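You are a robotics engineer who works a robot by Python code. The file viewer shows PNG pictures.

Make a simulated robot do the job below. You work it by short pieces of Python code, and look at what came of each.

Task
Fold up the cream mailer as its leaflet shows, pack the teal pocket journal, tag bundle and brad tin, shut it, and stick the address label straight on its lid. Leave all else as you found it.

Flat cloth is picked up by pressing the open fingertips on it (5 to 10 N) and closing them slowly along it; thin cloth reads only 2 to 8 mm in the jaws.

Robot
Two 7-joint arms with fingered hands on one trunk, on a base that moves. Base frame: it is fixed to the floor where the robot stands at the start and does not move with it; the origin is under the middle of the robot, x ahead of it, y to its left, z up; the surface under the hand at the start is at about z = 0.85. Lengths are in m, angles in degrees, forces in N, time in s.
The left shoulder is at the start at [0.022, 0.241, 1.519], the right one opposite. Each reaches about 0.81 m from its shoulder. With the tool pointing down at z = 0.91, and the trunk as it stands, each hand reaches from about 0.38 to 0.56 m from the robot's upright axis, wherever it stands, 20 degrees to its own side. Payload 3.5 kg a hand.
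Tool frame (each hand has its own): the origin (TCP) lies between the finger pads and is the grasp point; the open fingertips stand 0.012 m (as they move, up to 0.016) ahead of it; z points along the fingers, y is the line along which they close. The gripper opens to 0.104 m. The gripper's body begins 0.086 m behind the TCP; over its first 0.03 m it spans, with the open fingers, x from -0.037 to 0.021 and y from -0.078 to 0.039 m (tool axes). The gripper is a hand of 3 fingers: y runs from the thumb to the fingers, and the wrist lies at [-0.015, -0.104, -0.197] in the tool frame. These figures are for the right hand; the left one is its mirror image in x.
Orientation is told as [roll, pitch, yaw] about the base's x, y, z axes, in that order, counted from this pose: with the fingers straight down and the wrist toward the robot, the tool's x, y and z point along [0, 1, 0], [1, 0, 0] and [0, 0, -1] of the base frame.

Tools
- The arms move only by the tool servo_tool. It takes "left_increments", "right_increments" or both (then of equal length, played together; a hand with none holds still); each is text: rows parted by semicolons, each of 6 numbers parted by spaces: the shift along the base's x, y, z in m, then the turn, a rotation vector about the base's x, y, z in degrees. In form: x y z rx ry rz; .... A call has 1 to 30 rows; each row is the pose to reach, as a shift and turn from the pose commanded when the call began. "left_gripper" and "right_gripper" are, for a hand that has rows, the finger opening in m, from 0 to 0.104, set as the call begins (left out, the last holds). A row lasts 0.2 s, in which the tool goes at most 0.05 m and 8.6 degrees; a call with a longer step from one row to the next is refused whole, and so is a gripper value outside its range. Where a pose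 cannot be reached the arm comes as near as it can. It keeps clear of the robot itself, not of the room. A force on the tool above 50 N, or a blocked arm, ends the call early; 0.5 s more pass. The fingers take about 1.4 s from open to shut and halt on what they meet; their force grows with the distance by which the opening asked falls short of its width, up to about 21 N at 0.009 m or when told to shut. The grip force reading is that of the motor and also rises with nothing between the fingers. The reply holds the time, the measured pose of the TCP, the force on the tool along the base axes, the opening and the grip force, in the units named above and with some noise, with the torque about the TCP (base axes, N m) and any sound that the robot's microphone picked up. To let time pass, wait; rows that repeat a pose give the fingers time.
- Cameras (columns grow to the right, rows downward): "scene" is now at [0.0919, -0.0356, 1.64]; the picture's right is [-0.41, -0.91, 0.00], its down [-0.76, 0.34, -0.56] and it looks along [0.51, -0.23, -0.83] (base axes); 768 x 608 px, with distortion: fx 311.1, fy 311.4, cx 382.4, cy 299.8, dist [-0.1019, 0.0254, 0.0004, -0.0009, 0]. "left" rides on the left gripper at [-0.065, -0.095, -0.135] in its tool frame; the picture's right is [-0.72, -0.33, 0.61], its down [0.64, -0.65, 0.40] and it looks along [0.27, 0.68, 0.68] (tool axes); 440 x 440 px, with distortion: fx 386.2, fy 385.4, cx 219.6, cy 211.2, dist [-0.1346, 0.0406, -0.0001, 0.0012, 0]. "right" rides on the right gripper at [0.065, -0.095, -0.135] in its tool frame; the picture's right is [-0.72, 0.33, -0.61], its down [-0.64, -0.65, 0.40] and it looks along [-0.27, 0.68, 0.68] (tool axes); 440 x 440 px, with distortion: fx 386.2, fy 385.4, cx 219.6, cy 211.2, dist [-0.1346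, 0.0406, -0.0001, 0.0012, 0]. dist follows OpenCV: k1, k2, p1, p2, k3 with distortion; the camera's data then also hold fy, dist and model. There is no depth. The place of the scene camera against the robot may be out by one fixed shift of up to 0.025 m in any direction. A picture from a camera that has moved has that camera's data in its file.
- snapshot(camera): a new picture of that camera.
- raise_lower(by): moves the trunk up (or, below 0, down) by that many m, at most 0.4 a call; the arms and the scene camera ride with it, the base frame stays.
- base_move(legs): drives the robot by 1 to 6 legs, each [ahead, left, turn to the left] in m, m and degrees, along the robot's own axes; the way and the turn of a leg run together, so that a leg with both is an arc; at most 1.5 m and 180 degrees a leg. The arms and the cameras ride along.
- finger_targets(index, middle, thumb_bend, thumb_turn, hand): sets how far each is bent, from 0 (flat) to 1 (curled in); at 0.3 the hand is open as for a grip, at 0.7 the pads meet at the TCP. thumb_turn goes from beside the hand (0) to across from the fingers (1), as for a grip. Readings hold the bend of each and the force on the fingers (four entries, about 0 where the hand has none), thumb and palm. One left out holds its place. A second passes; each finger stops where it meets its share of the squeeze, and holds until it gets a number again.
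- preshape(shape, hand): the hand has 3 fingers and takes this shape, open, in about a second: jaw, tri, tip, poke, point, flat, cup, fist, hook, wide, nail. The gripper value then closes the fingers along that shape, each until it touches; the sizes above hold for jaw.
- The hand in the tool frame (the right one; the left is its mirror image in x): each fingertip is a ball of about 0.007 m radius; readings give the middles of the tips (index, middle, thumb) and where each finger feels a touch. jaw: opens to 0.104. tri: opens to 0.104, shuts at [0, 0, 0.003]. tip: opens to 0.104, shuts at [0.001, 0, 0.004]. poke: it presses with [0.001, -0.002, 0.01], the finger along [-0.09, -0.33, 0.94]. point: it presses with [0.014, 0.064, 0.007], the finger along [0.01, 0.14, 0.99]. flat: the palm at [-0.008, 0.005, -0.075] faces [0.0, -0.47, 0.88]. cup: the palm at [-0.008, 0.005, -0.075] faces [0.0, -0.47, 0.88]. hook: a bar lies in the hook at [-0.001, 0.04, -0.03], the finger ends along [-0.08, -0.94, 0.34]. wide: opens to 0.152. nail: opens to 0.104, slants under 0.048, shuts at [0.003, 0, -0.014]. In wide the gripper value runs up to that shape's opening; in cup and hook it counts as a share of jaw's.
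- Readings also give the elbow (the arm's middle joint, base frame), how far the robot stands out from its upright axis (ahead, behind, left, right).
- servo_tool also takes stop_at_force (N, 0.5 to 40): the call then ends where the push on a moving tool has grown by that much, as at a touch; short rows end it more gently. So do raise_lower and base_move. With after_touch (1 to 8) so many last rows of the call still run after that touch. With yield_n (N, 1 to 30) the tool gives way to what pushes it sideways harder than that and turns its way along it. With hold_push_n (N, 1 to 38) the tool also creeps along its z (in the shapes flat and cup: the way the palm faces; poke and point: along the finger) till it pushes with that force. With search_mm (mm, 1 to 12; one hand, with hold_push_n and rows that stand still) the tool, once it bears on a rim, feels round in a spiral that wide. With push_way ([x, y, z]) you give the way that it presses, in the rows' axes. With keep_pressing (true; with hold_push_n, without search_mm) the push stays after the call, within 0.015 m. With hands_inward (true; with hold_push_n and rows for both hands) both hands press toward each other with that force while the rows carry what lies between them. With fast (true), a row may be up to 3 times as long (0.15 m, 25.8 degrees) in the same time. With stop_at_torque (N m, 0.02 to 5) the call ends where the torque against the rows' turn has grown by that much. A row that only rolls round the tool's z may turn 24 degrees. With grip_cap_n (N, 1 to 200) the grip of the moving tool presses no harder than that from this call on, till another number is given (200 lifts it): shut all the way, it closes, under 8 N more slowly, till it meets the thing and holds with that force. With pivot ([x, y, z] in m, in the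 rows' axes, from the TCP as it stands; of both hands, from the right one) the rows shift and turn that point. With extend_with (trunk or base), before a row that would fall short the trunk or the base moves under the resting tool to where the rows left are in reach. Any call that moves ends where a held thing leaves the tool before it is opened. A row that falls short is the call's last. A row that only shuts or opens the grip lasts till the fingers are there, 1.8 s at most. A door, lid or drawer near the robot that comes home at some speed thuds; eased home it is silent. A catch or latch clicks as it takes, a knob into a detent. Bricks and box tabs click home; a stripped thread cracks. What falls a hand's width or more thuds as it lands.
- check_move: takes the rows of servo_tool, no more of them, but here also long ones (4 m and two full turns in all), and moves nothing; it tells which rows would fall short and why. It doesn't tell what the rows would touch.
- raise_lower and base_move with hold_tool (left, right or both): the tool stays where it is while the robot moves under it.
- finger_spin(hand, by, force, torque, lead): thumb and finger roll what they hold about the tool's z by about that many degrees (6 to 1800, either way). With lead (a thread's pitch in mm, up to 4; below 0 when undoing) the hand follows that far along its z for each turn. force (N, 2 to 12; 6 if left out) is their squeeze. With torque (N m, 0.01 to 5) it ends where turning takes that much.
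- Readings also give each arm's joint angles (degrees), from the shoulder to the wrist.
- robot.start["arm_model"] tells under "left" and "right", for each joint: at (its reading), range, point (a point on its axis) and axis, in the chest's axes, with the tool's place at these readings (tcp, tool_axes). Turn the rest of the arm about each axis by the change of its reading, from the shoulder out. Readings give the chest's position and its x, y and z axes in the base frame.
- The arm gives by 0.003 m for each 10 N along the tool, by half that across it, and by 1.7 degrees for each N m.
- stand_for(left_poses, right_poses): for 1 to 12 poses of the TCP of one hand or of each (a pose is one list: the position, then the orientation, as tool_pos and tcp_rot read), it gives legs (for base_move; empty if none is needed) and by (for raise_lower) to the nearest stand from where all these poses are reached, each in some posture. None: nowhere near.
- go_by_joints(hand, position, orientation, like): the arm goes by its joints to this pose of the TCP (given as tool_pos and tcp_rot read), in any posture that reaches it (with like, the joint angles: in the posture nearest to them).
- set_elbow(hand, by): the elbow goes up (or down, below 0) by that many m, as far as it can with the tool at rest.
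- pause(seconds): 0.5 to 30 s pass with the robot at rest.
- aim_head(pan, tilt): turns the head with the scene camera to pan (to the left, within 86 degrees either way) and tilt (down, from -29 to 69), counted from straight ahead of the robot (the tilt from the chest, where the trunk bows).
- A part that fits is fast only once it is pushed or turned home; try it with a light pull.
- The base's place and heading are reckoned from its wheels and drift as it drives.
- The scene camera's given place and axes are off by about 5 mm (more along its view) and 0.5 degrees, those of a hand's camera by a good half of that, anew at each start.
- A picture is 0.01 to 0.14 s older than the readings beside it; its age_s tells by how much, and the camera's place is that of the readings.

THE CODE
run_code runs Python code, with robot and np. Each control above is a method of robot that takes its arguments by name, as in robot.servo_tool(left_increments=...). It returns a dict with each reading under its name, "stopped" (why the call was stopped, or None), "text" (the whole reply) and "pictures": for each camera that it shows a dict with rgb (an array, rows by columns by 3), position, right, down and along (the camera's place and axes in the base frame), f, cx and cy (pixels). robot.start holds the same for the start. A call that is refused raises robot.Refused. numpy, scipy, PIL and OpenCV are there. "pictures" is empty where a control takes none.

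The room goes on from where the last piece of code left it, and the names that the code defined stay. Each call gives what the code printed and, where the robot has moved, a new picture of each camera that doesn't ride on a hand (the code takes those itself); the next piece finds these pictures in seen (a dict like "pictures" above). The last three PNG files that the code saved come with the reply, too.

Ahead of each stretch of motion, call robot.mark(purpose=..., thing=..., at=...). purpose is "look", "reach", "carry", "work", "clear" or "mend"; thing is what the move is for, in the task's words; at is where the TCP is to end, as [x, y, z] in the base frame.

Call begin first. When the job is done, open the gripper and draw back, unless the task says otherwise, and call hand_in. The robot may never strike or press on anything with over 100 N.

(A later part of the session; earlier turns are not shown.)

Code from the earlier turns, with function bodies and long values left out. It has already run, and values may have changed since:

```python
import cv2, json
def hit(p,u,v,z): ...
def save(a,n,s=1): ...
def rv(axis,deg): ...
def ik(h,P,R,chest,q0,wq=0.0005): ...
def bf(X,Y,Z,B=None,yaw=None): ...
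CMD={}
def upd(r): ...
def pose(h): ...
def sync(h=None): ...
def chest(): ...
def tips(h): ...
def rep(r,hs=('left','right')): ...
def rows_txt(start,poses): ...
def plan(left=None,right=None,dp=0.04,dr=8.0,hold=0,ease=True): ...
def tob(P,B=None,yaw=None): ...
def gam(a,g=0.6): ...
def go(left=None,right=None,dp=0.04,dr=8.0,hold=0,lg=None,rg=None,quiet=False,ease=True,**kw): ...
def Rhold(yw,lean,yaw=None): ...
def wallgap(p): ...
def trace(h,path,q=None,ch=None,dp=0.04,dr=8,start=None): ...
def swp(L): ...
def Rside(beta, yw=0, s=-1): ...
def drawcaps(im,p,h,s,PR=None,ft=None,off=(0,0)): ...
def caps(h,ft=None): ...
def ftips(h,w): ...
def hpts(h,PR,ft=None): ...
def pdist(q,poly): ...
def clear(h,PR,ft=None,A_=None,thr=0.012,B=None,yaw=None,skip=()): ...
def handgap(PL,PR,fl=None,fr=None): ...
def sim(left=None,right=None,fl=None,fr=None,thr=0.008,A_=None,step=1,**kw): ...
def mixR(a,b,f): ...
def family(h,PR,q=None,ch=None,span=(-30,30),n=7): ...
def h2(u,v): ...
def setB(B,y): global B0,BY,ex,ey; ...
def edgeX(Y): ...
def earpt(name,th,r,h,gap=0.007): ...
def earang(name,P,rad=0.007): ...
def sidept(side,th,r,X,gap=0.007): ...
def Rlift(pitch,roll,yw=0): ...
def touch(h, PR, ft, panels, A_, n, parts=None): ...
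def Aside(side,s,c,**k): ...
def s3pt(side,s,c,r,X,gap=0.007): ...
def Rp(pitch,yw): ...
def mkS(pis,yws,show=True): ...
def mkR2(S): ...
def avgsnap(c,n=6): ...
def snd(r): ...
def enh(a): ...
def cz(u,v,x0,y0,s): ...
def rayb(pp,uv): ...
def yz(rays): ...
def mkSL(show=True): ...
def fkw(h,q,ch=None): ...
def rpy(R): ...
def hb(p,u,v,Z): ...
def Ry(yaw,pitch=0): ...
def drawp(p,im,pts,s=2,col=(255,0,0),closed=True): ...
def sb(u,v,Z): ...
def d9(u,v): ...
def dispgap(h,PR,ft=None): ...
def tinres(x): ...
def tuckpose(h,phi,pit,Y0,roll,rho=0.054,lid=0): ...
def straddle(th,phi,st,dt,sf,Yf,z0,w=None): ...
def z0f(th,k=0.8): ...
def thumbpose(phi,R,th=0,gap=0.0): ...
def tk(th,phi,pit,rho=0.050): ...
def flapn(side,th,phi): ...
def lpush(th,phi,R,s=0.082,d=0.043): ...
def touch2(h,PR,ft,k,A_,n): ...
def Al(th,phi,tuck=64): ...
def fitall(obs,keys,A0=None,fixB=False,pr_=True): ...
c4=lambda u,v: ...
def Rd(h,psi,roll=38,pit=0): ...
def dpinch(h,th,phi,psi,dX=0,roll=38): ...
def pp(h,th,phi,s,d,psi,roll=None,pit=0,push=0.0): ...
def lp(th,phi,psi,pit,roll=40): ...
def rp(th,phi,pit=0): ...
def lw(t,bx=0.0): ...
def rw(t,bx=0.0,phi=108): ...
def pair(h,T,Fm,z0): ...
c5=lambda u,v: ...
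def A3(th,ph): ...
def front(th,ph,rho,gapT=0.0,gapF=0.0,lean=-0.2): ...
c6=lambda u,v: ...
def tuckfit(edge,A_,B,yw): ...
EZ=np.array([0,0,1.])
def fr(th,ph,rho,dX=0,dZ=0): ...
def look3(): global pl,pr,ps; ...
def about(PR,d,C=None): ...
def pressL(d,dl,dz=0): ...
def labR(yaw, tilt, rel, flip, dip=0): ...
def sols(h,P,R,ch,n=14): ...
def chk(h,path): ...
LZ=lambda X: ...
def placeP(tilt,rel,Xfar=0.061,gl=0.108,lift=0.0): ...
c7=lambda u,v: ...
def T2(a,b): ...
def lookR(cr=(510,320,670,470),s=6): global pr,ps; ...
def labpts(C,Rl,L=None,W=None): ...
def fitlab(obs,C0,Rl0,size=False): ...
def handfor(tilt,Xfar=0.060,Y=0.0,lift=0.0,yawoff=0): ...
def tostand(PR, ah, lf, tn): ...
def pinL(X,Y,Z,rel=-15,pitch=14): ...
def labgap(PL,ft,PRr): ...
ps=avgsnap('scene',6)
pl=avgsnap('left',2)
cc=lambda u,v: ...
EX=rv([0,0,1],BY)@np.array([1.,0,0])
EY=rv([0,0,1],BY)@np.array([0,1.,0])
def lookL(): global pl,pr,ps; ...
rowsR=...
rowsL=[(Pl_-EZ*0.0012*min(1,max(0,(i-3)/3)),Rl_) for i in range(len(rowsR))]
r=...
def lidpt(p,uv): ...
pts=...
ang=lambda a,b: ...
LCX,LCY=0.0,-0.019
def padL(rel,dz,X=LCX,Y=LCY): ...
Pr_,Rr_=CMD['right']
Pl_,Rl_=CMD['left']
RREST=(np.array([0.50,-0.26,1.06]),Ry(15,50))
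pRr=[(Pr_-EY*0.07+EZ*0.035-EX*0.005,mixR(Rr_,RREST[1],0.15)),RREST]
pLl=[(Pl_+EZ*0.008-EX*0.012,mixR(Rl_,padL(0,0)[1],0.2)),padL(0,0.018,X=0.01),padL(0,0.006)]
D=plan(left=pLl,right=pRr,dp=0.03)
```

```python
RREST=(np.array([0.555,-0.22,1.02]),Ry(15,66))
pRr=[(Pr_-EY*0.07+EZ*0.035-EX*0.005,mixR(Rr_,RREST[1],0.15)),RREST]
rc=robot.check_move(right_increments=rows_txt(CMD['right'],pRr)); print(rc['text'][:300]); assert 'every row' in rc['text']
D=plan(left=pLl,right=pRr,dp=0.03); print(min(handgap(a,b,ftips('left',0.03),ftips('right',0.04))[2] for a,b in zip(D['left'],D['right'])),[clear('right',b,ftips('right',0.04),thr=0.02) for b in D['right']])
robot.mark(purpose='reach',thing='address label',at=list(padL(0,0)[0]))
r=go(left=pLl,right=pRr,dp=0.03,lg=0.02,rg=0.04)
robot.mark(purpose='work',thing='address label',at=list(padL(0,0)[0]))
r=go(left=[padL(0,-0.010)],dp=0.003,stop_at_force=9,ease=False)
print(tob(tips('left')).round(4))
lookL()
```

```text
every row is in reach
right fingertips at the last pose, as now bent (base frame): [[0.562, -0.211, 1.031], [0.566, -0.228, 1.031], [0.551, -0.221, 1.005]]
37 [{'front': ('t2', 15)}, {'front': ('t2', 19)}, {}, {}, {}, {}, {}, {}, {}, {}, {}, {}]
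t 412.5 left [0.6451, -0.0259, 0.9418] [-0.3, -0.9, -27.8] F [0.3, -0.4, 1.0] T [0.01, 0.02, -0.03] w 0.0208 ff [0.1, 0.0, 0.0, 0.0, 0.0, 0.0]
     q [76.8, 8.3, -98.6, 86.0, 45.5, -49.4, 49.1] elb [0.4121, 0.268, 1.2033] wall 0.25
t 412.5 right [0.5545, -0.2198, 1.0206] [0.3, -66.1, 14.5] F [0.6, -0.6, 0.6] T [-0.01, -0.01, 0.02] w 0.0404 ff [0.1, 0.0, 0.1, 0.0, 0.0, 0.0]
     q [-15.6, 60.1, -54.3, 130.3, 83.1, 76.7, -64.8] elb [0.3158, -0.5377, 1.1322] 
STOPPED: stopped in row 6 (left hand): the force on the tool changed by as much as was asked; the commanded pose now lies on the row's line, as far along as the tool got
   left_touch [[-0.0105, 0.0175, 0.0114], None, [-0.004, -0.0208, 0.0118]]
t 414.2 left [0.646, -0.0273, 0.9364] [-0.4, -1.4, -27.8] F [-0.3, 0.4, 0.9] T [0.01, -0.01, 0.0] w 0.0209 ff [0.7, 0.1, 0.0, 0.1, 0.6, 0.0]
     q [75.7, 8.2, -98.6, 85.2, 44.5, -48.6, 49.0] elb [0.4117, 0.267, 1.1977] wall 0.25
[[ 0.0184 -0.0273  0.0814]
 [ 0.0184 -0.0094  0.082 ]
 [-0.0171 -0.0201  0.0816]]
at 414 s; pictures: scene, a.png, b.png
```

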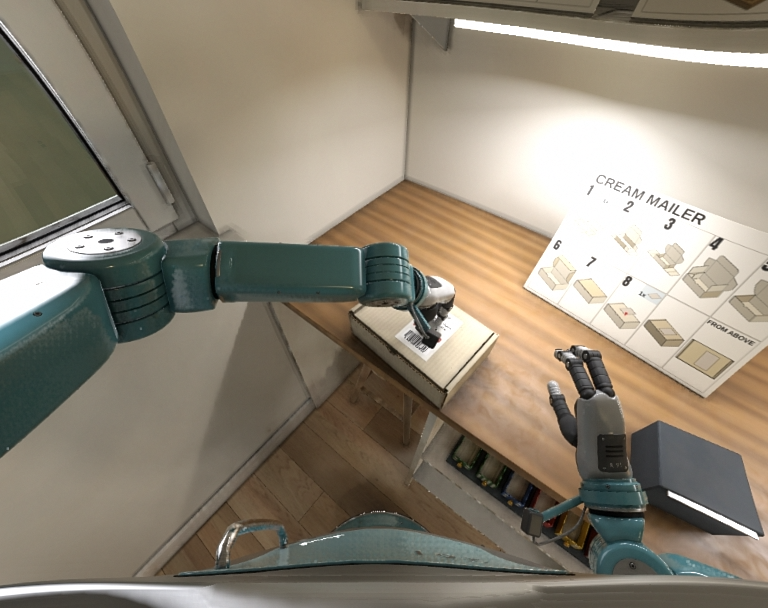

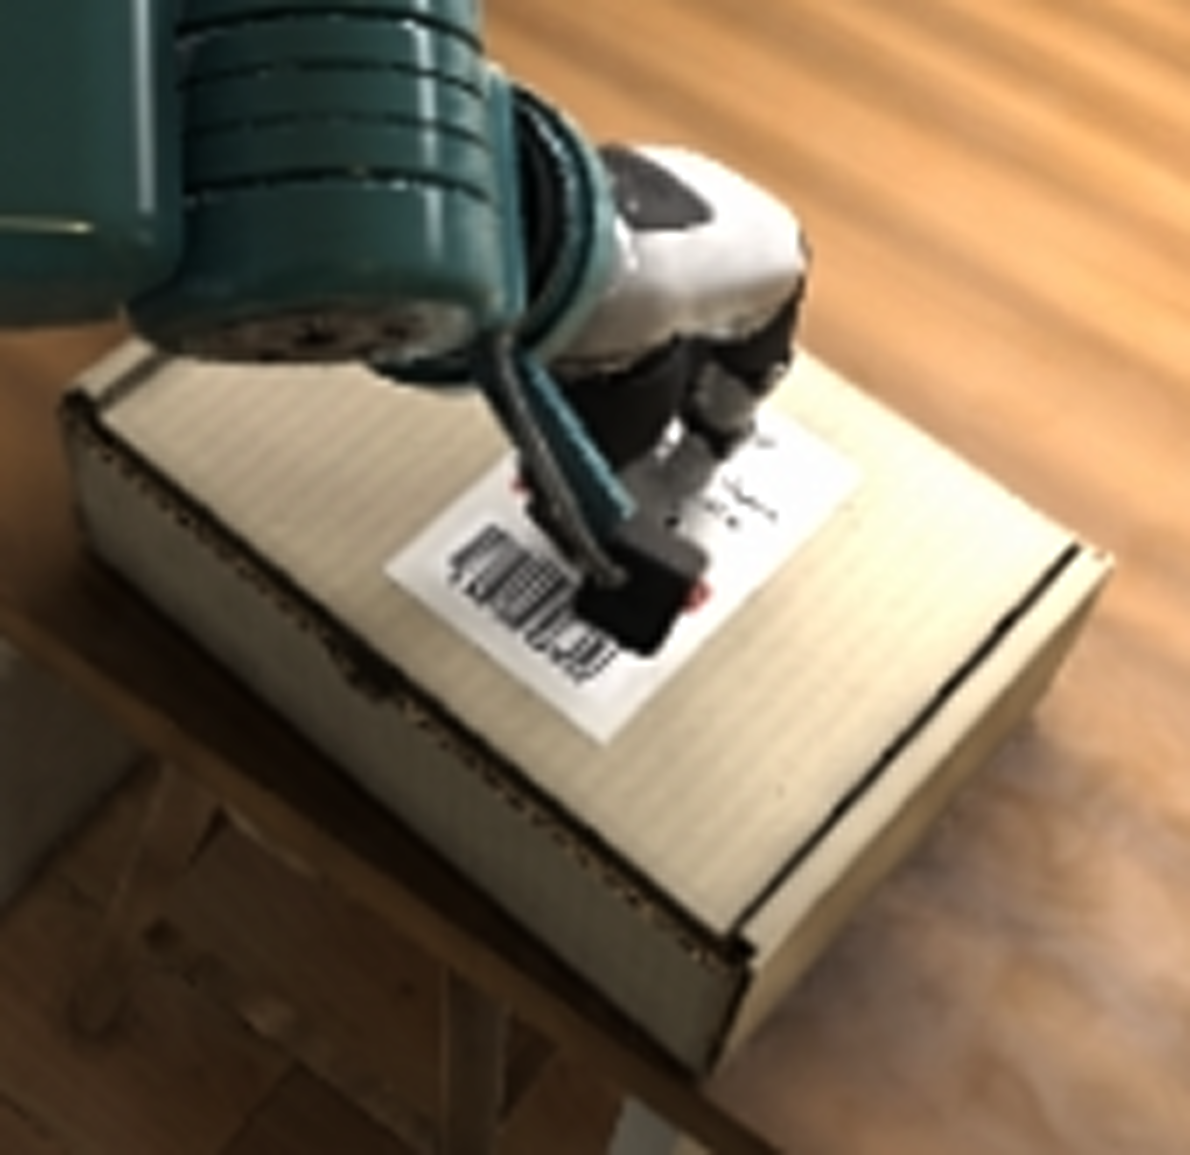

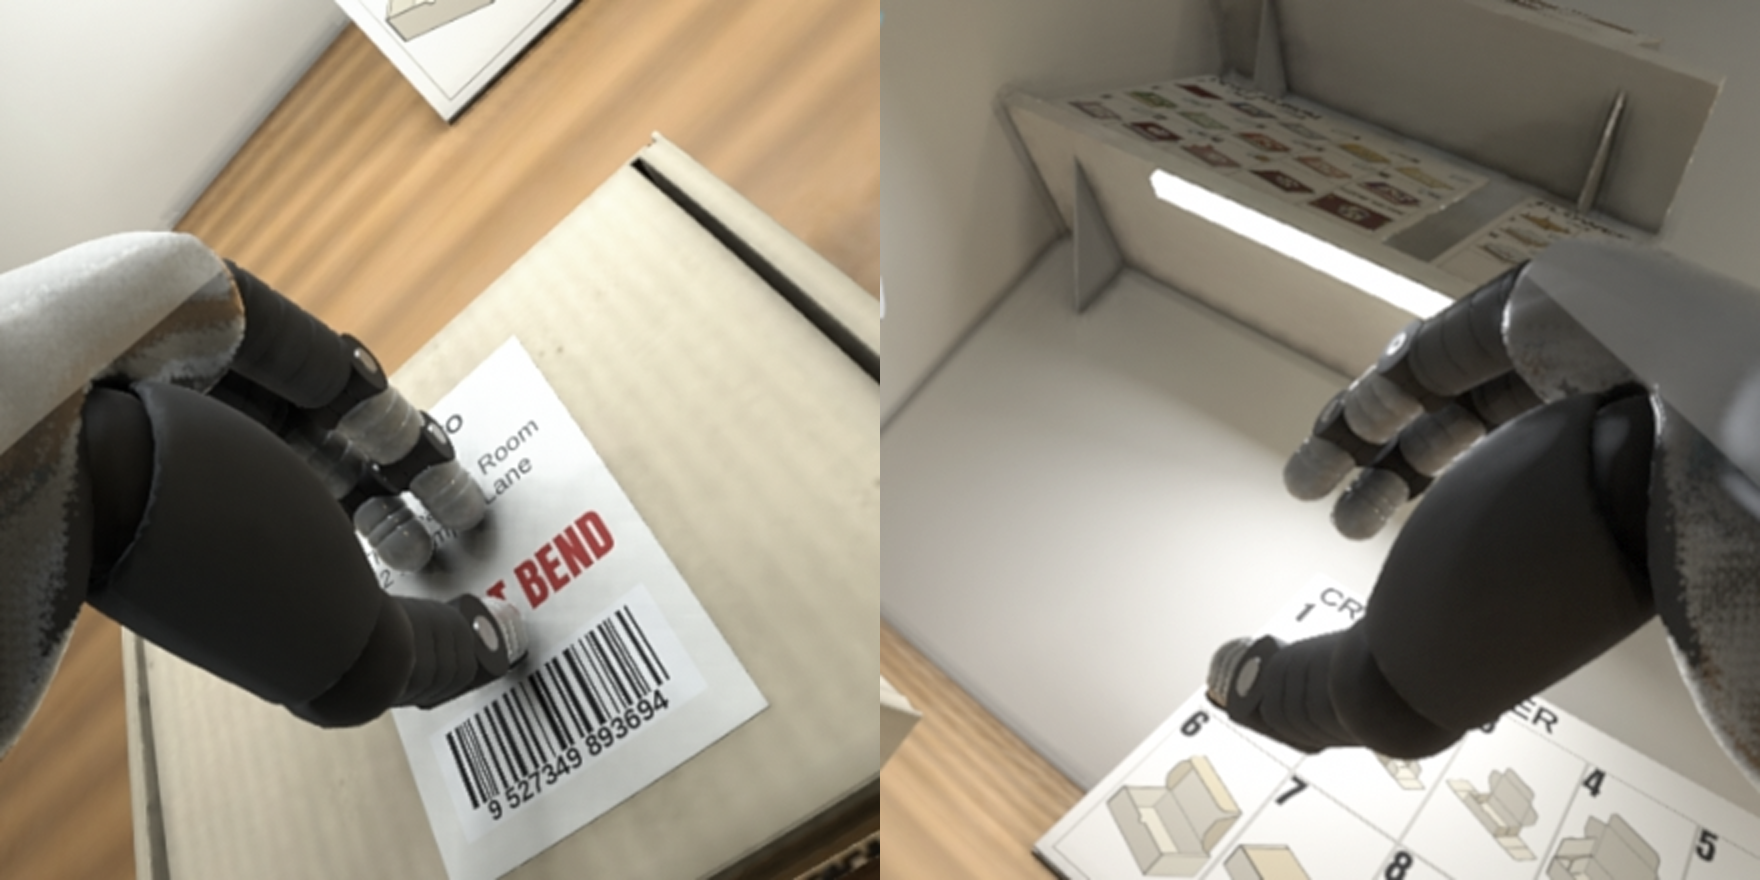

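```python
z6='0 0 0 0 0 0'
robot.mark(purpose='work',thing='address label',at=list(pose('left')[0]))
r=upd(robot.servo_tool(left_increments=';'.join([z6]*6),hold_push_n=10)); rep(r,('left',)); print(r['text'][-400:])
print(tob(tips('left')).round(4))
r=upd(robot.servo_tool(left_increments=';'.join([z6]*7),hold_push_n=10,left_gripper=0.082)); rep(r,('left',)); sync('left')
print(tob(tips('left')).round(4))
lookL()
```

```text
left_mean force [0.14, 0.39, 8.75]
   left_touch [[-0.0098, 0.0176, 0.0123], None, [-0.0039, -0.0197, 0.0116]]
   right_mean force [0.02, 0.27, 0.17]
t 415.9 left [0.6461, -0.0277, 0.9362] [-0.2, -1.4, -27.8] F [0.3, 0.1, 9.1] T [-0.13, -0.11, 0.05] w 0.0215 ff [8.8, 0.0, 0.0, 0.0, 0.3, 0.0]
     q [75.6, 8.1, -98.6, 85.1, 44.2, -48.6, 48.9] elb [0.4129, 0.2666, 1.1976] wall 0.25
64.9]
right_elbow: [0.3158, -0.5377, 1.1322]
left joints allow a turn about the tool's z of: [20.0, -90.0]
trunk travel left (down, up): [-0.391, 0.363]
robot x, y, heading: [0.1665, -0.0707, 17.0]
stands out: [0.522, 0.24, 0.316, 0.561]
chest position: [0.192, -0.0655, 1.2978]
chest axes: [[0.9549, 0.2897, -0.0656], [-0.2903, 0.9569, -0.0001], [0.0627, 0.0192, 0.9978]]
head pan, tilt: [0.0, 50.0]
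[[ 0.0174 -0.0268  0.0817]
 [ 0.0171 -0.0103  0.0816]
 [-0.0156 -0.0218  0.082 ]]
   left_mean force [0.04, 0.08, 7.31]
   left_touch [None, [0.0092, 0.0473, 0.012], None]
   right_mean force [0.03, -0.19, 0.0]
t 418.4 left [0.6458, -0.026, 0.9363] [0.1, -1.7, -27.9] F [0.2, 0.5, 8.0] T [-0.12, -0.36, -0.03] w 0.0787 ff [0.1, 7.7, 0.1, 0.0, 0.0, 0.0]
     q [75.5, 8.2, -98.6, 85.4, 43.4, -48.7, 49.3] elb [0.4104, 0.2648, 1.1964] wall 0.26
[[ 0.046  -0.0263  0.0831]
 [ 0.048  -0.0087  0.0831]
 [-0.0462 -0.0191  0.0814]]
at 418 s; pictures: scene, a.png, b.png
```

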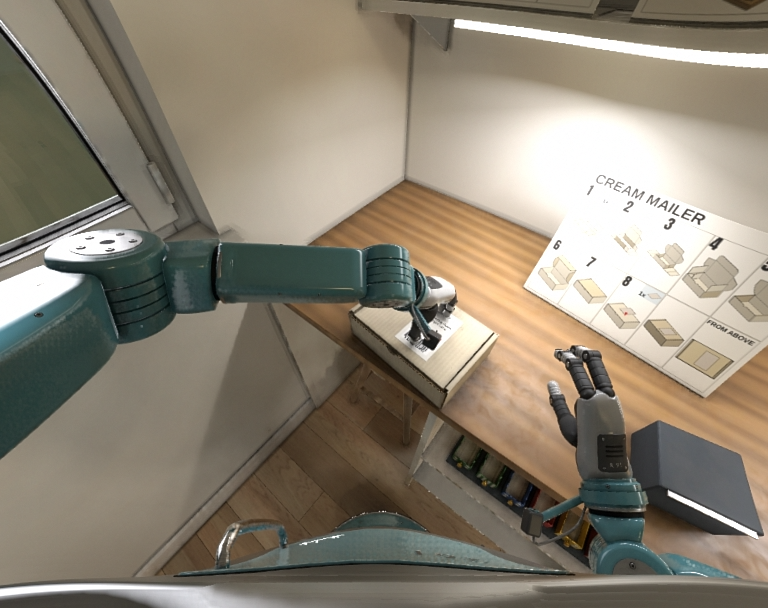

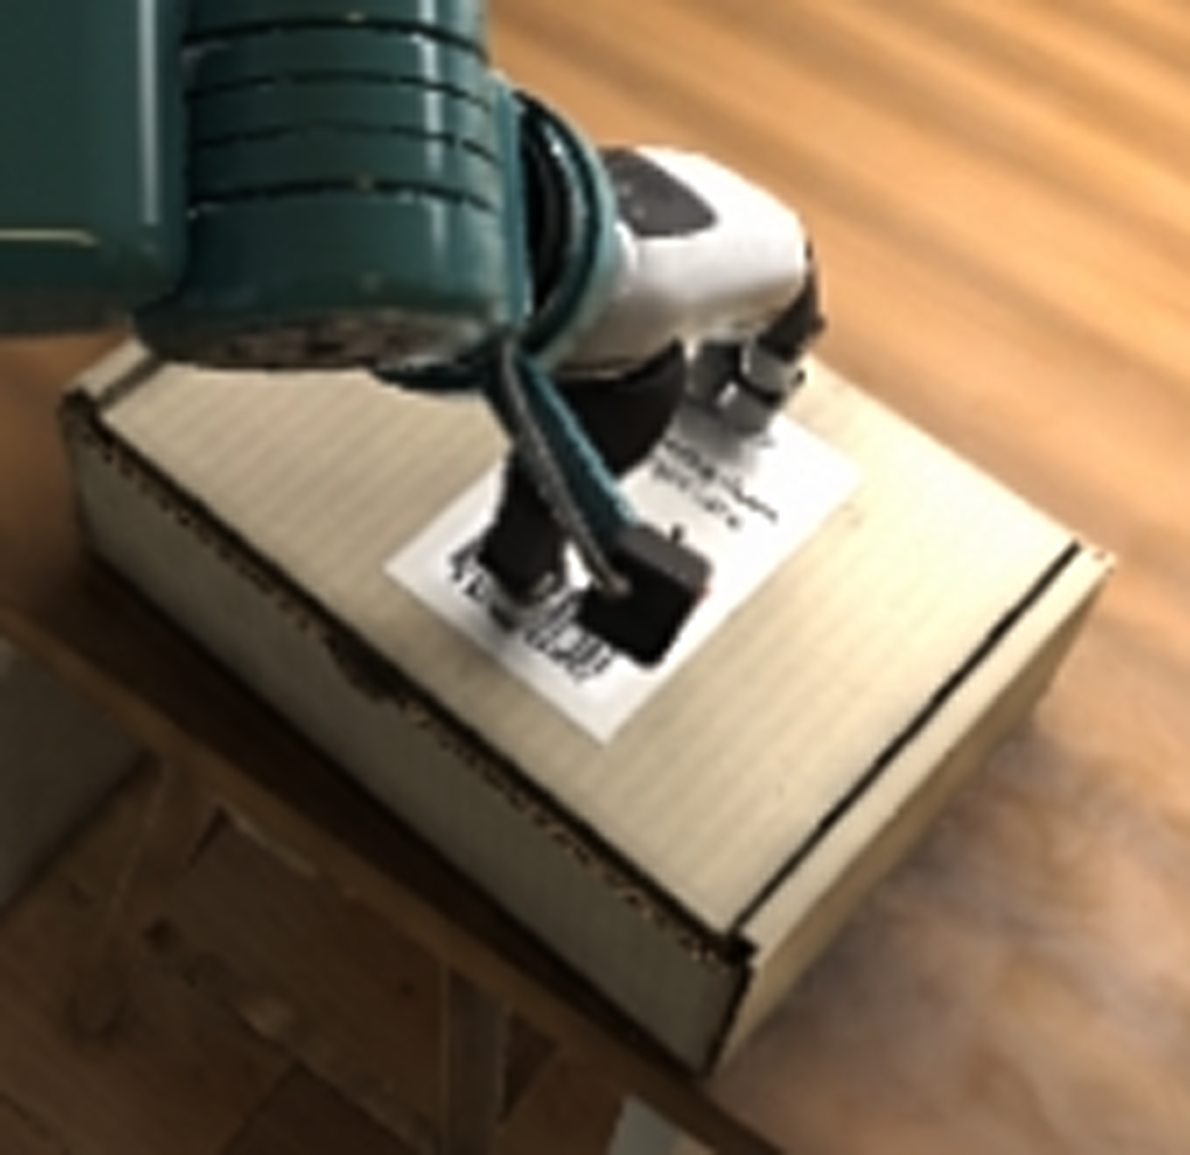

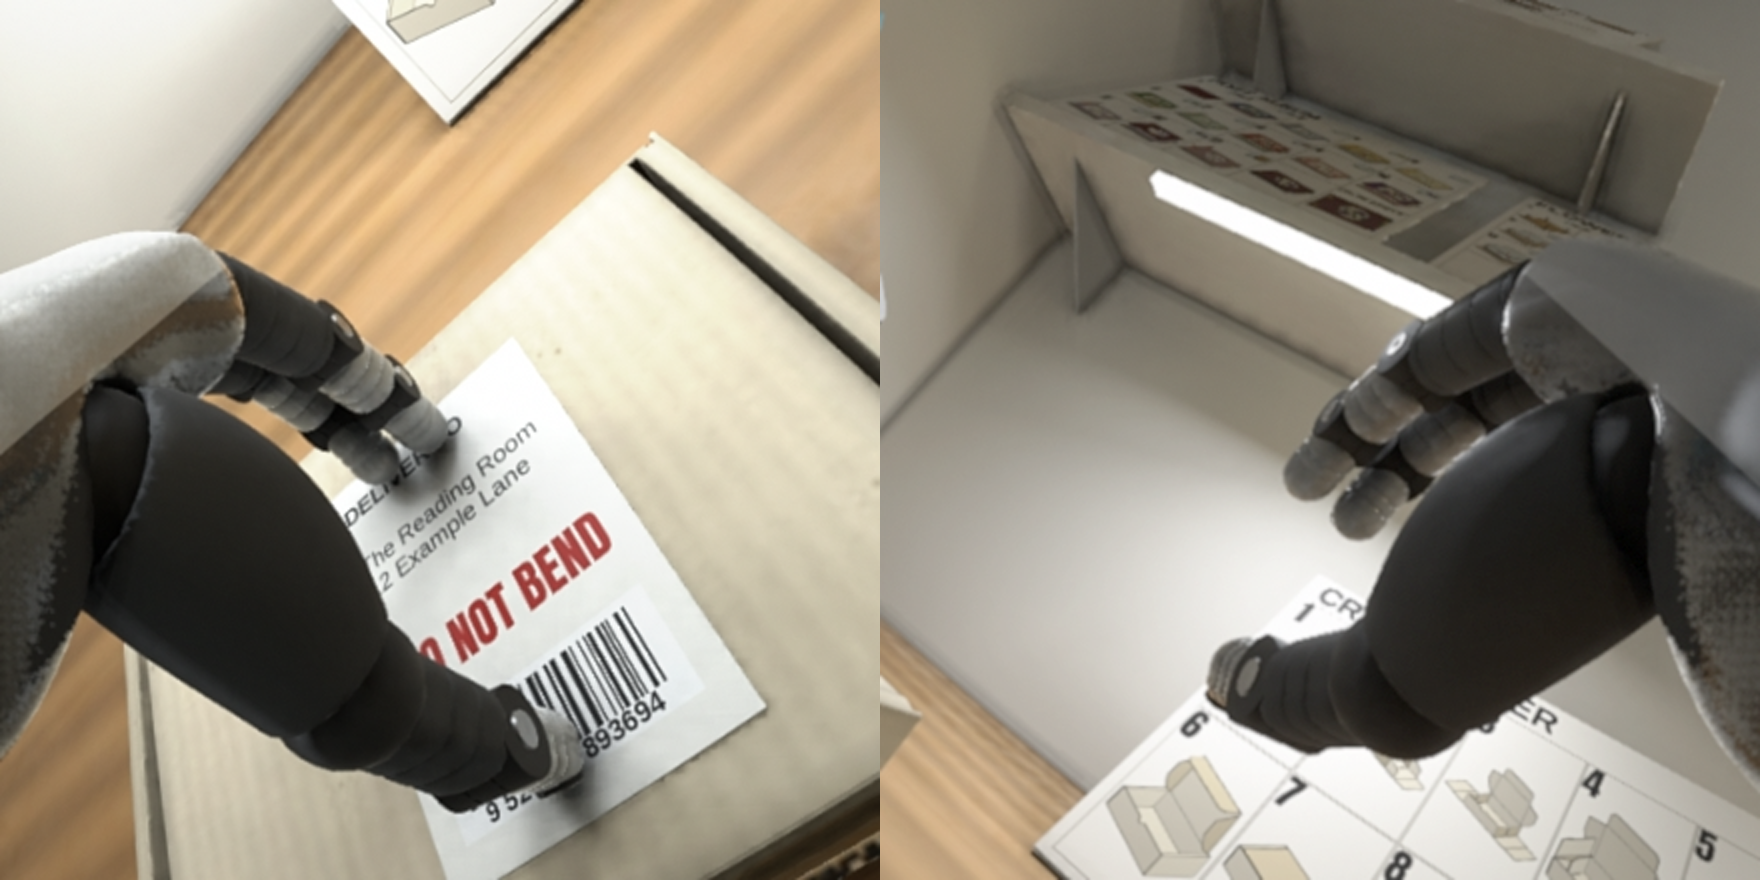

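```python
def dab(rel,rock,dz):
    R_=rv(EY,-1.9)@Rp(0,rel); R_=rv(R_[:,0],-rock)@R_     # rock>0: thumb down
    p=bf(LCX,LCY,0); p[2]=0.9363+dz; return (p,R_)
print([np.round(tob(dab(0,k,0)[0]+dab(0,k,0)[1]@np.array(t))[2],4) for k in (-1.5,1.5) for t in ftips('left',0.08)])
dn=-0.0017
rows=[dab(0,1,dn),dab(0,1.8,dn),dab(0,1.8,dn),dab(0,0,0.004),dab(7,0,0.007),dab(14,0,0.008),dab(21,0,0.007),dab(27,0,0.004),dab(27,-1.5,dn),dab(27,-1.5,dn),dab(27,1.5,dn),dab(27,1.5,dn),dab(27,0,0.004)]
rows+=[dab(a,0,z) for a,z in ((20,0.007),(12,0.008),(4,0.009),(-4,0.009),(-12,0.008),(-20,0.007),(-27,0.004))]+[dab(-27,-1.5,dn),dab(-27,-1.5,dn),dab(-27,1.5,dn),dab(-27,1.5,dn)]
rc=robot.check_move(left_increments=rows_txt(CMD['left'],rows)); print(rc['text'][:200])
assert 'every row' in rc['text']
robot.mark(purpose='work',thing='address label',at=list(rows[-1][0]))
r=upd(robot.servo_tool(left_increments=rows_txt(CMD['left'],rows))); rep(r,('left',))
CMD['left']=rows[-1] if not r.get('stopped') else pose('left')
print(tob(tips('left')).round(4))
lookL()
```

```text
[np.float64(0.0818), np.float64(0.0818), np.float64(0.0821), np.float64(0.0843), np.float64(0.0843), np.float64(0.0796)]
every row is in reach
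left fingertips at the last pose, as now bent (base frame): [[0.667, -0.066, 0.928], [0.681, -0.057, 0.928], [0.619, 0.012, 0.925]]
   left_touch [None, [0.0099, 0.0489, 0.0119], [-0.0039, -0.0546, 0.01]]
t 423.5 left [0.6473, -0.0268, 0.9355] [0.6, -2.5, -55.0] F [0.8, -0.8, 8.6] T [0.05, 0.01, 0.01] w 0.0819 ff [0.0, 3.6, 0.0, 0.0, 4.9, 0.0]
     q [78.5, 8.9, -101.2, 76.5, 78.2, -34.1, -1.3] elb [0.4134, 0.2735, 1.2117] wall 0.25
[[ 0.0426 -0.0476  0.0821]
 [ 0.05   -0.0322  0.083 ]
 [-0.041   0.003   0.0801]]
at 424 s; pictures: scene, a.png, b.png
```

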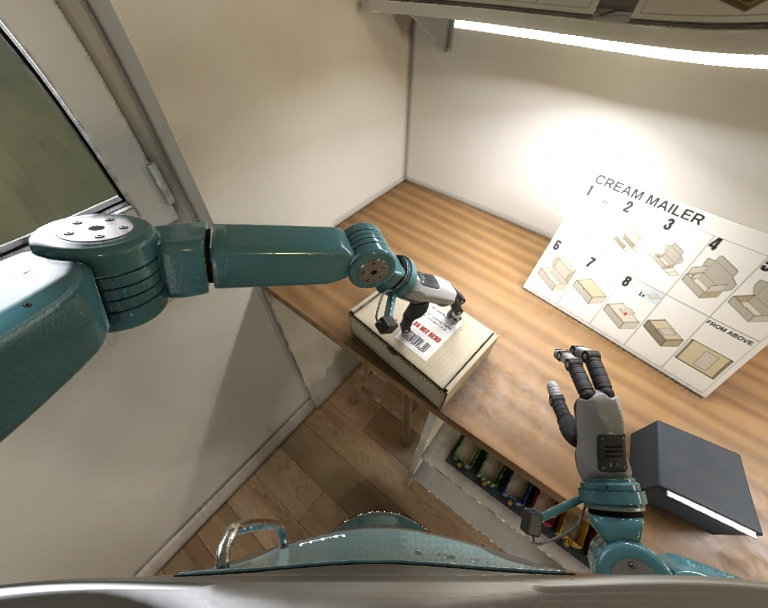

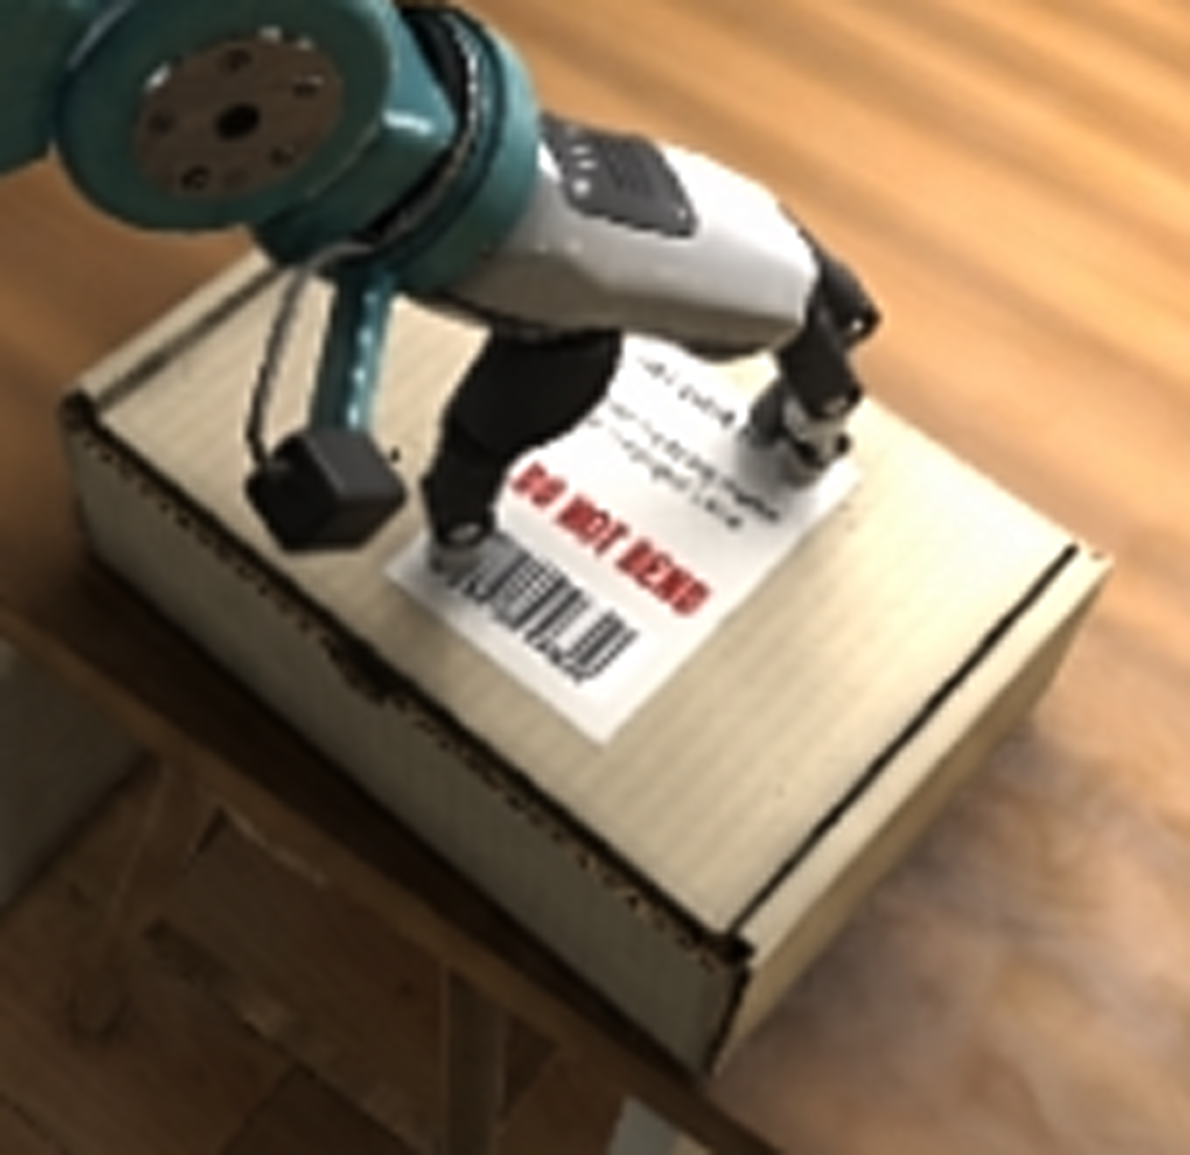

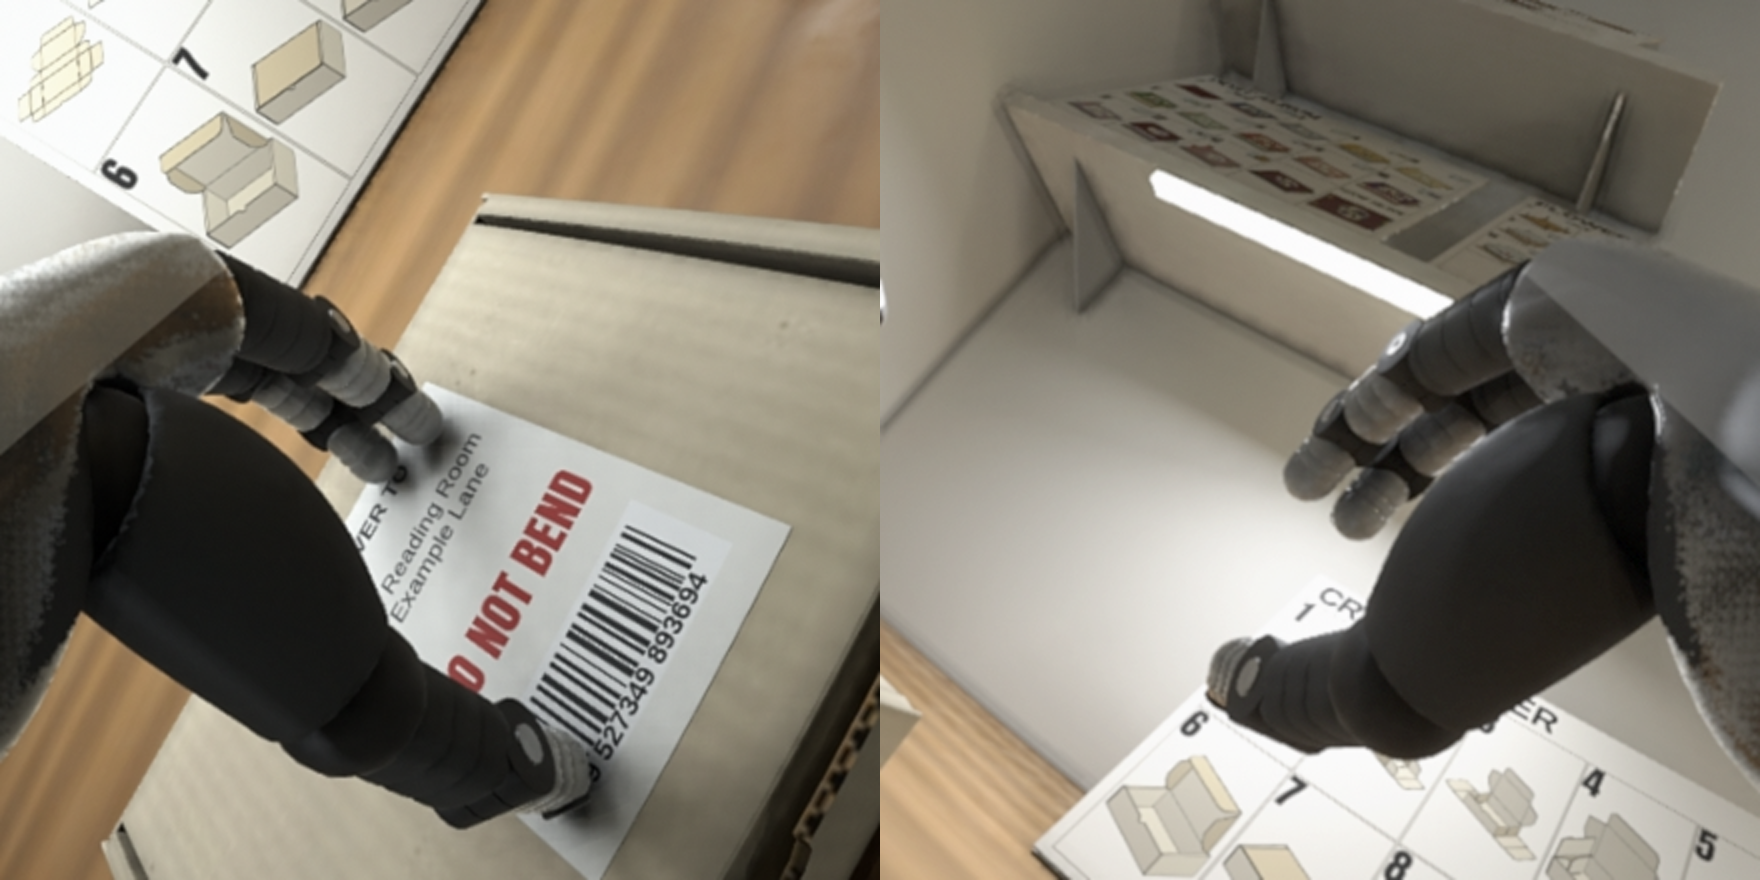

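```python
U=np.array([0.932,-0.362,0.0]); pl0=pl; ps0=ps
sync('left'); P,R=CMD['left']
robot.mark(purpose='work',thing='cream mailer',at=list(P+U*0.02))
r=go(left=[(P+U*0.008,R)],dp=0.002,hold_push_n=4)
print(r['text'][:260])
print(tob(tips('left')).round(4))
lookL()
```

```text
left_touch [None, [0.008, 0.0499, 0.0122], [-0.0042, -0.0549, 0.01]]
t 425.0 left [0.6524, -0.0281, 0.9363] [0.5, -2.4, -55.1] F [-1.4, 0.9, 2.9] T [0.03, 0.01, 0.0] w 0.0813 ff [0.1, 1.7, 0.0, 0.1, 1.7, 0.0]
     q [78.2, 7.7, -100.6, 74.2, 80.0, -34.4, -3.6] elb [0.4151, 0.2662, 1.2115] wall 0.25
t: 425.0
left_tool_pos: [0.6524, -0.0281, 0.9363]
left_tcp_rot: [0.5, -2.4, -55.1]
left_wrist_force: [-1.4, 0.9, 2.9]
left_ft_torque: [0.03, 0.01, 0.0]
left_width: 0.0813
left_grasp_force: 0.1
left_shape: wide
left_bend: [0.39, 0.38, 0.39, 0.98]
left_finger fo
[[ 0.0476 -0.0464  0.0828]
 [ 0.0555 -0.0301  0.0829]
 [-0.0367  0.0038  0.0809]]
at 425 s; pictures: scene, a.png, b.png
```

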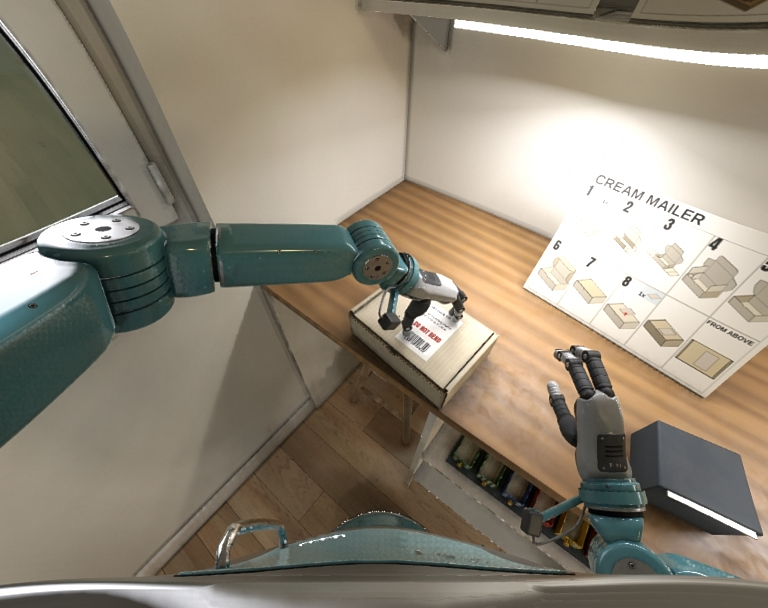

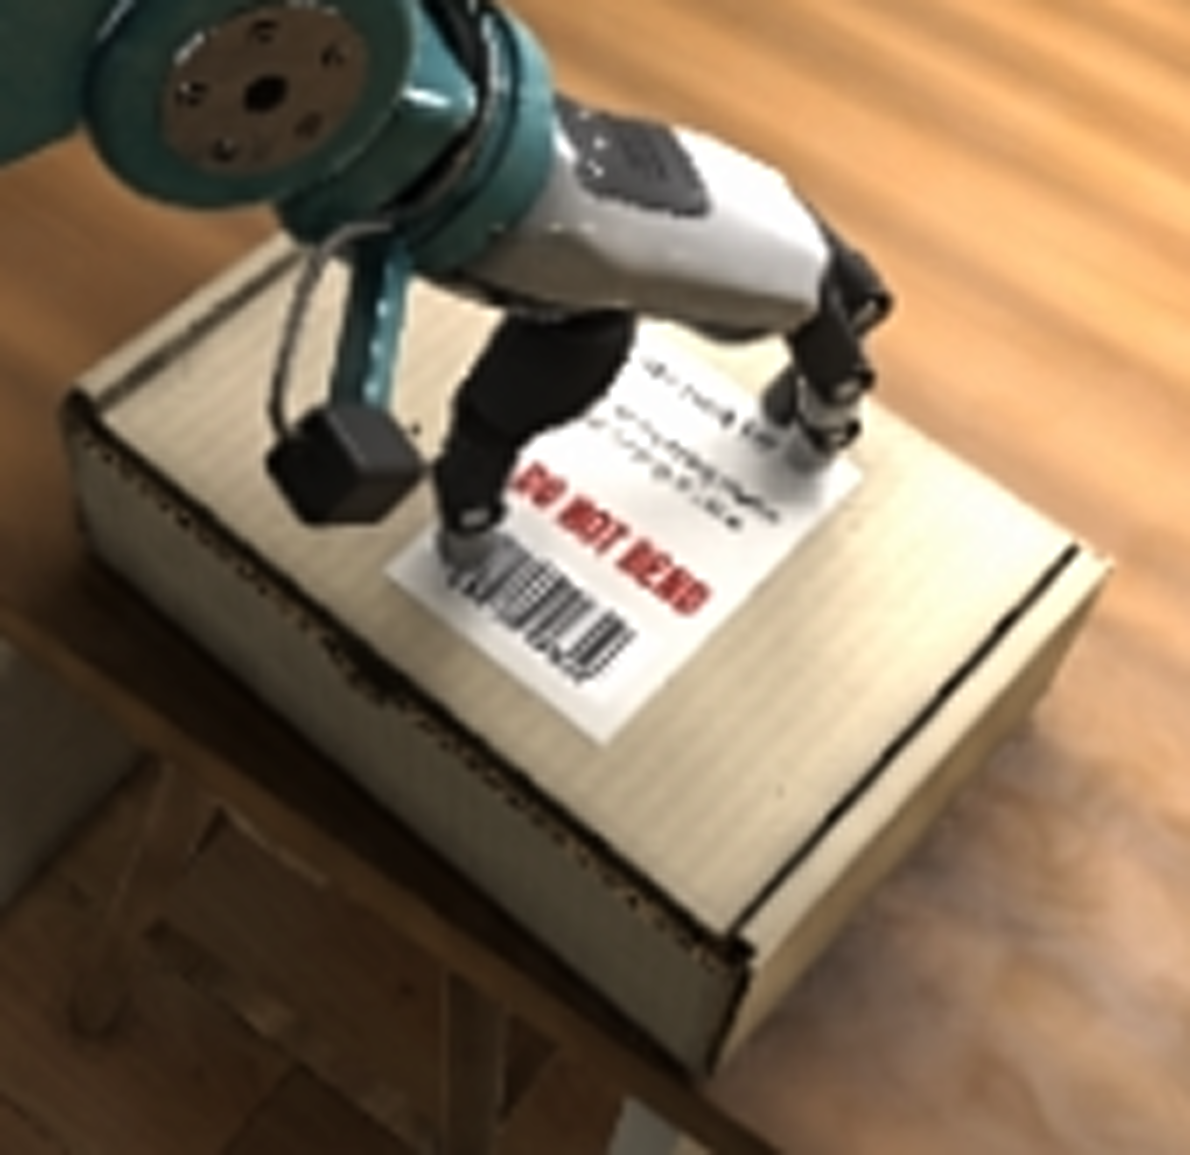

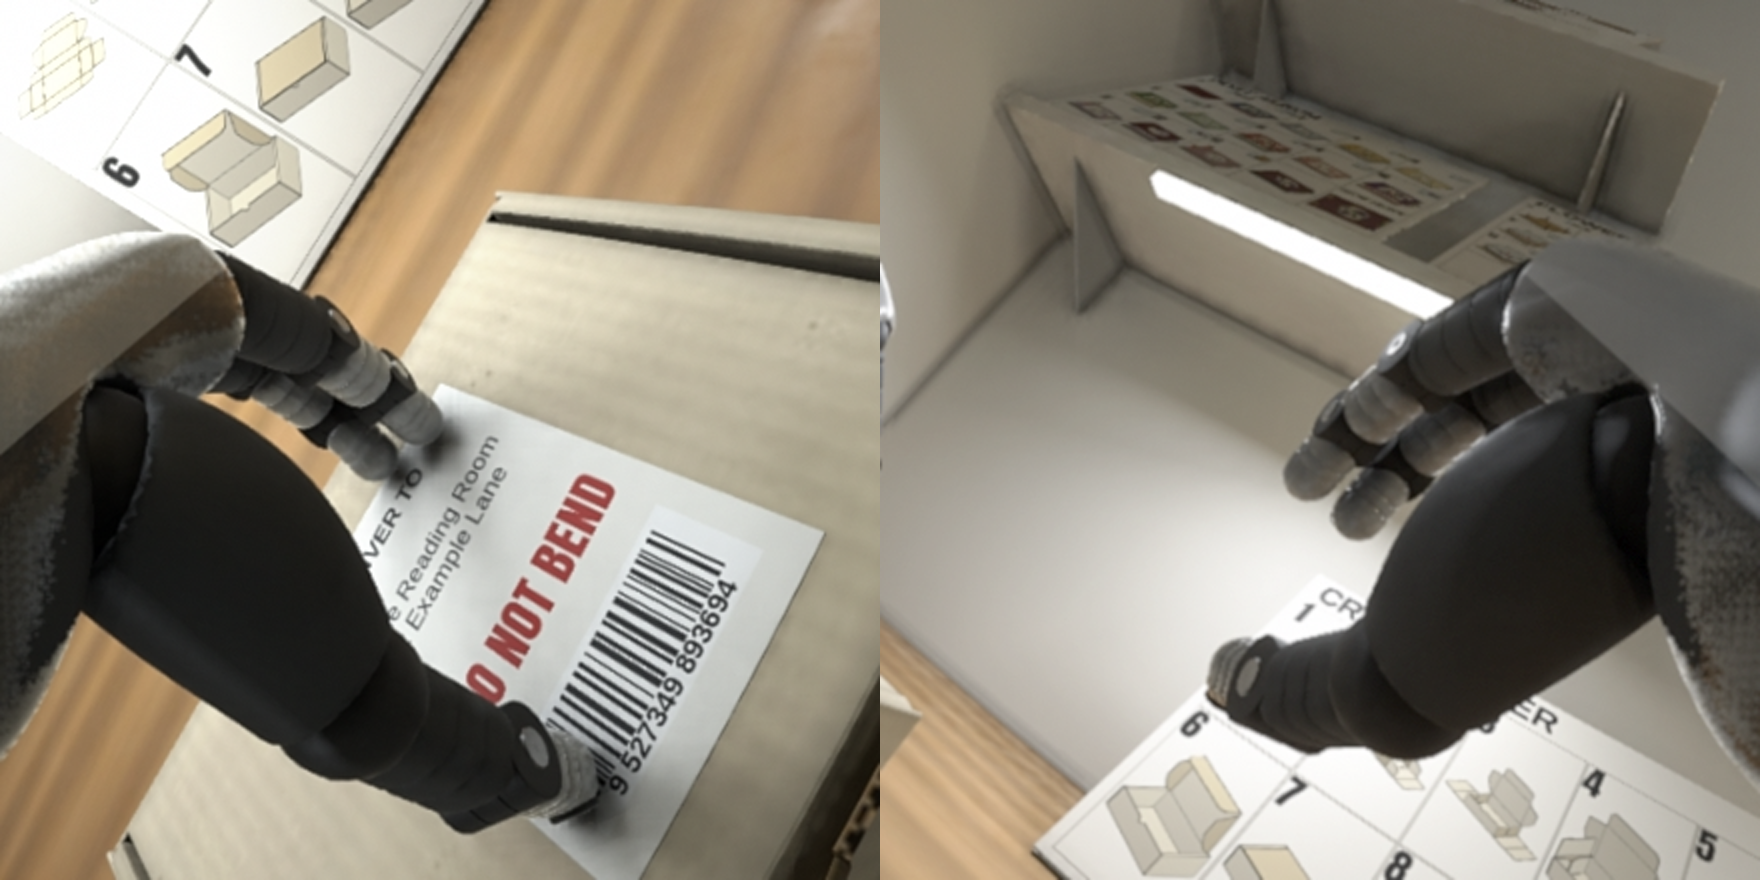

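```python
sync('left'); P,R=CMD['left']
robot.mark(purpose='work',thing='address label',at=list(P))
r=upd(robot.servo_tool(left_increments=rows_txt(CMD['left'],[(P-U*0.001,R)]+[(P-U*0.002,R)]*5),hold_push_n=14)); rep(r,('left',)); sync('left')
P,R=CMD['left']
LREST=(np.array([0.575,0.17,1.06]),Ry(-20,30))
pL=[(P+EZ*0.03,R),(np.array([0.62,0.06,1.03]),mixR(R,LREST[1],0.5)),LREST]
rc=robot.check_move(left_increments=rows_txt(CMD['left'],pL)); print(rc['text'][:300])
trace('left',pL)
```

```text
left_mean force [-0.42, 0.57, 13.62]
   left_touch [None, [0.0085, 0.0501, 0.0121], [-0.004, -0.0547, 0.0092]]
   right_mean force [-0.03, 0.0, -0.13]
t 426.4 left [0.6525, -0.0282, 0.9363] [0.8, -2.7, -54.9] F [0.5, 1.5, 14.0] T [0.15, 0.1, 0.06] w 0.0814 ff [0.0, 5.8, 0.0, 0.0, 8.3, 0.0]
     q [78.2, 7.7, -100.6, 74.2, 79.5, -34.4, -3.2] elb [0.4179, 0.2663, 1.2052] wall 0.25
every row is in reach
left fingertips at the last pose, as now bent (base frame): [[0.612, 0.15, 1.072], [0.619, 0.166, 1.072], [0.535, 0.185, 1.024]]
0 [ 81.   9. -99.  78.  80. -37.  -1.] err 0.000 0 elb [0.42 0.27 1.23] wr [0.6  0.07 1.16] wall 0.245 0.344
1 [ 74.  35. -87. 111.  42. -41.  34.] err 0.000 0 elb [0.33 0.39 1.21] wr [0.5  0.16 1.19] wall 0.171 0.317
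2 [ 54.  60. -72. 130.  15. -37.  57.] err 0.000 0 elb [0.21 0.45 1.19] wr [0.4  0.25 1.18] wall 0.161 0.273
at 426 s; pictures: scene
```

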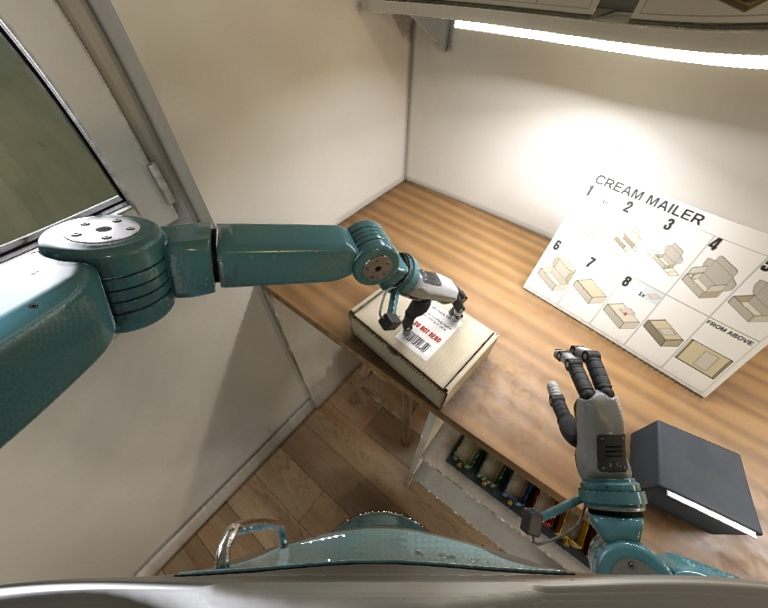

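```python
LREST=(np.array([0.60,0.14,1.06]),Ry(-45,10))
pL=[(P+EZ*0.03,R),(np.array([0.63,0.05,1.03]),mixR(R,LREST[1],0.5)),LREST]
rc=robot.check_move(left_increments=rows_txt(CMD['left'],pL)); print(rc['text'][:100]); assert 'every row' in rc['text']
q=trace('left',pL); pts=ik('left',*LREST,chest(),q)[3]; assert wallgap(pts[3])>0.12
robot.mark(purpose='clear',thing='cream mailer',at=list(LREST[0]))
r=go(left=pL,dp=0.028)
ps=avgsnap('scene',8); pl=avgsnap('left',3)
save(cv2.resize(gam(ps['rgb'][255:420,340:510],1.3),None,fx=7,fy=7,interpolation=cv2.INTER_CUBIC),'a.png')
save(cv2.resize(pl['rgb'],None,fx=2,fy=2,interpolation=cv2.INTER_CUBIC),'b.png')
save(cv2.resize(ps['rgb'],None,fx=2,fy=2,interpolation=cv2.INTER_CUBIC),'c.png')
```

```text
every row is in reach
left fingertips at the last pose, as now bent (base frame): [[0.628, 0.103, 1.
0 [ 81.   9. -99.  78.  80. -37.  -1.] err 0.000 0 elb [0.42 0.27 1.23] wr [0.6  0.07 1.16] wall 0.245 0.344
1 [ 87.  27. -97.  97.  78. -38.   7.] err 0.000 0 elb [0.37 0.36 1.26] wr [0.56 0.15 1.21] wall 0.181 0.305
2 [ 89.  46. -95. 109.  83. -36.   2.] err 0.000 0 elb [0.3  0.43 1.27] wr [0.51 0.25 1.24] wall 0.146 0.235
!! left off by 0.0076
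t 429.2 left [0.5998, 0.1405, 1.0524] [-0.2, -9.7, -44.8] F [-0.5, 0.3, -0.6] T [-0.04, 0.0, 0.0] w 0.0826 ff [0.1, 0.0, 0.1, 0.0, 0.1, 0.0]
     q [87.8, 46.3, -95.2, 108.5, 81.9, -35.8, 1.9] elb [0.3026, 0.4235, 1.2719] wall 0.15
at 429 s; pictures: scene, a.png, b.png, c.png
```

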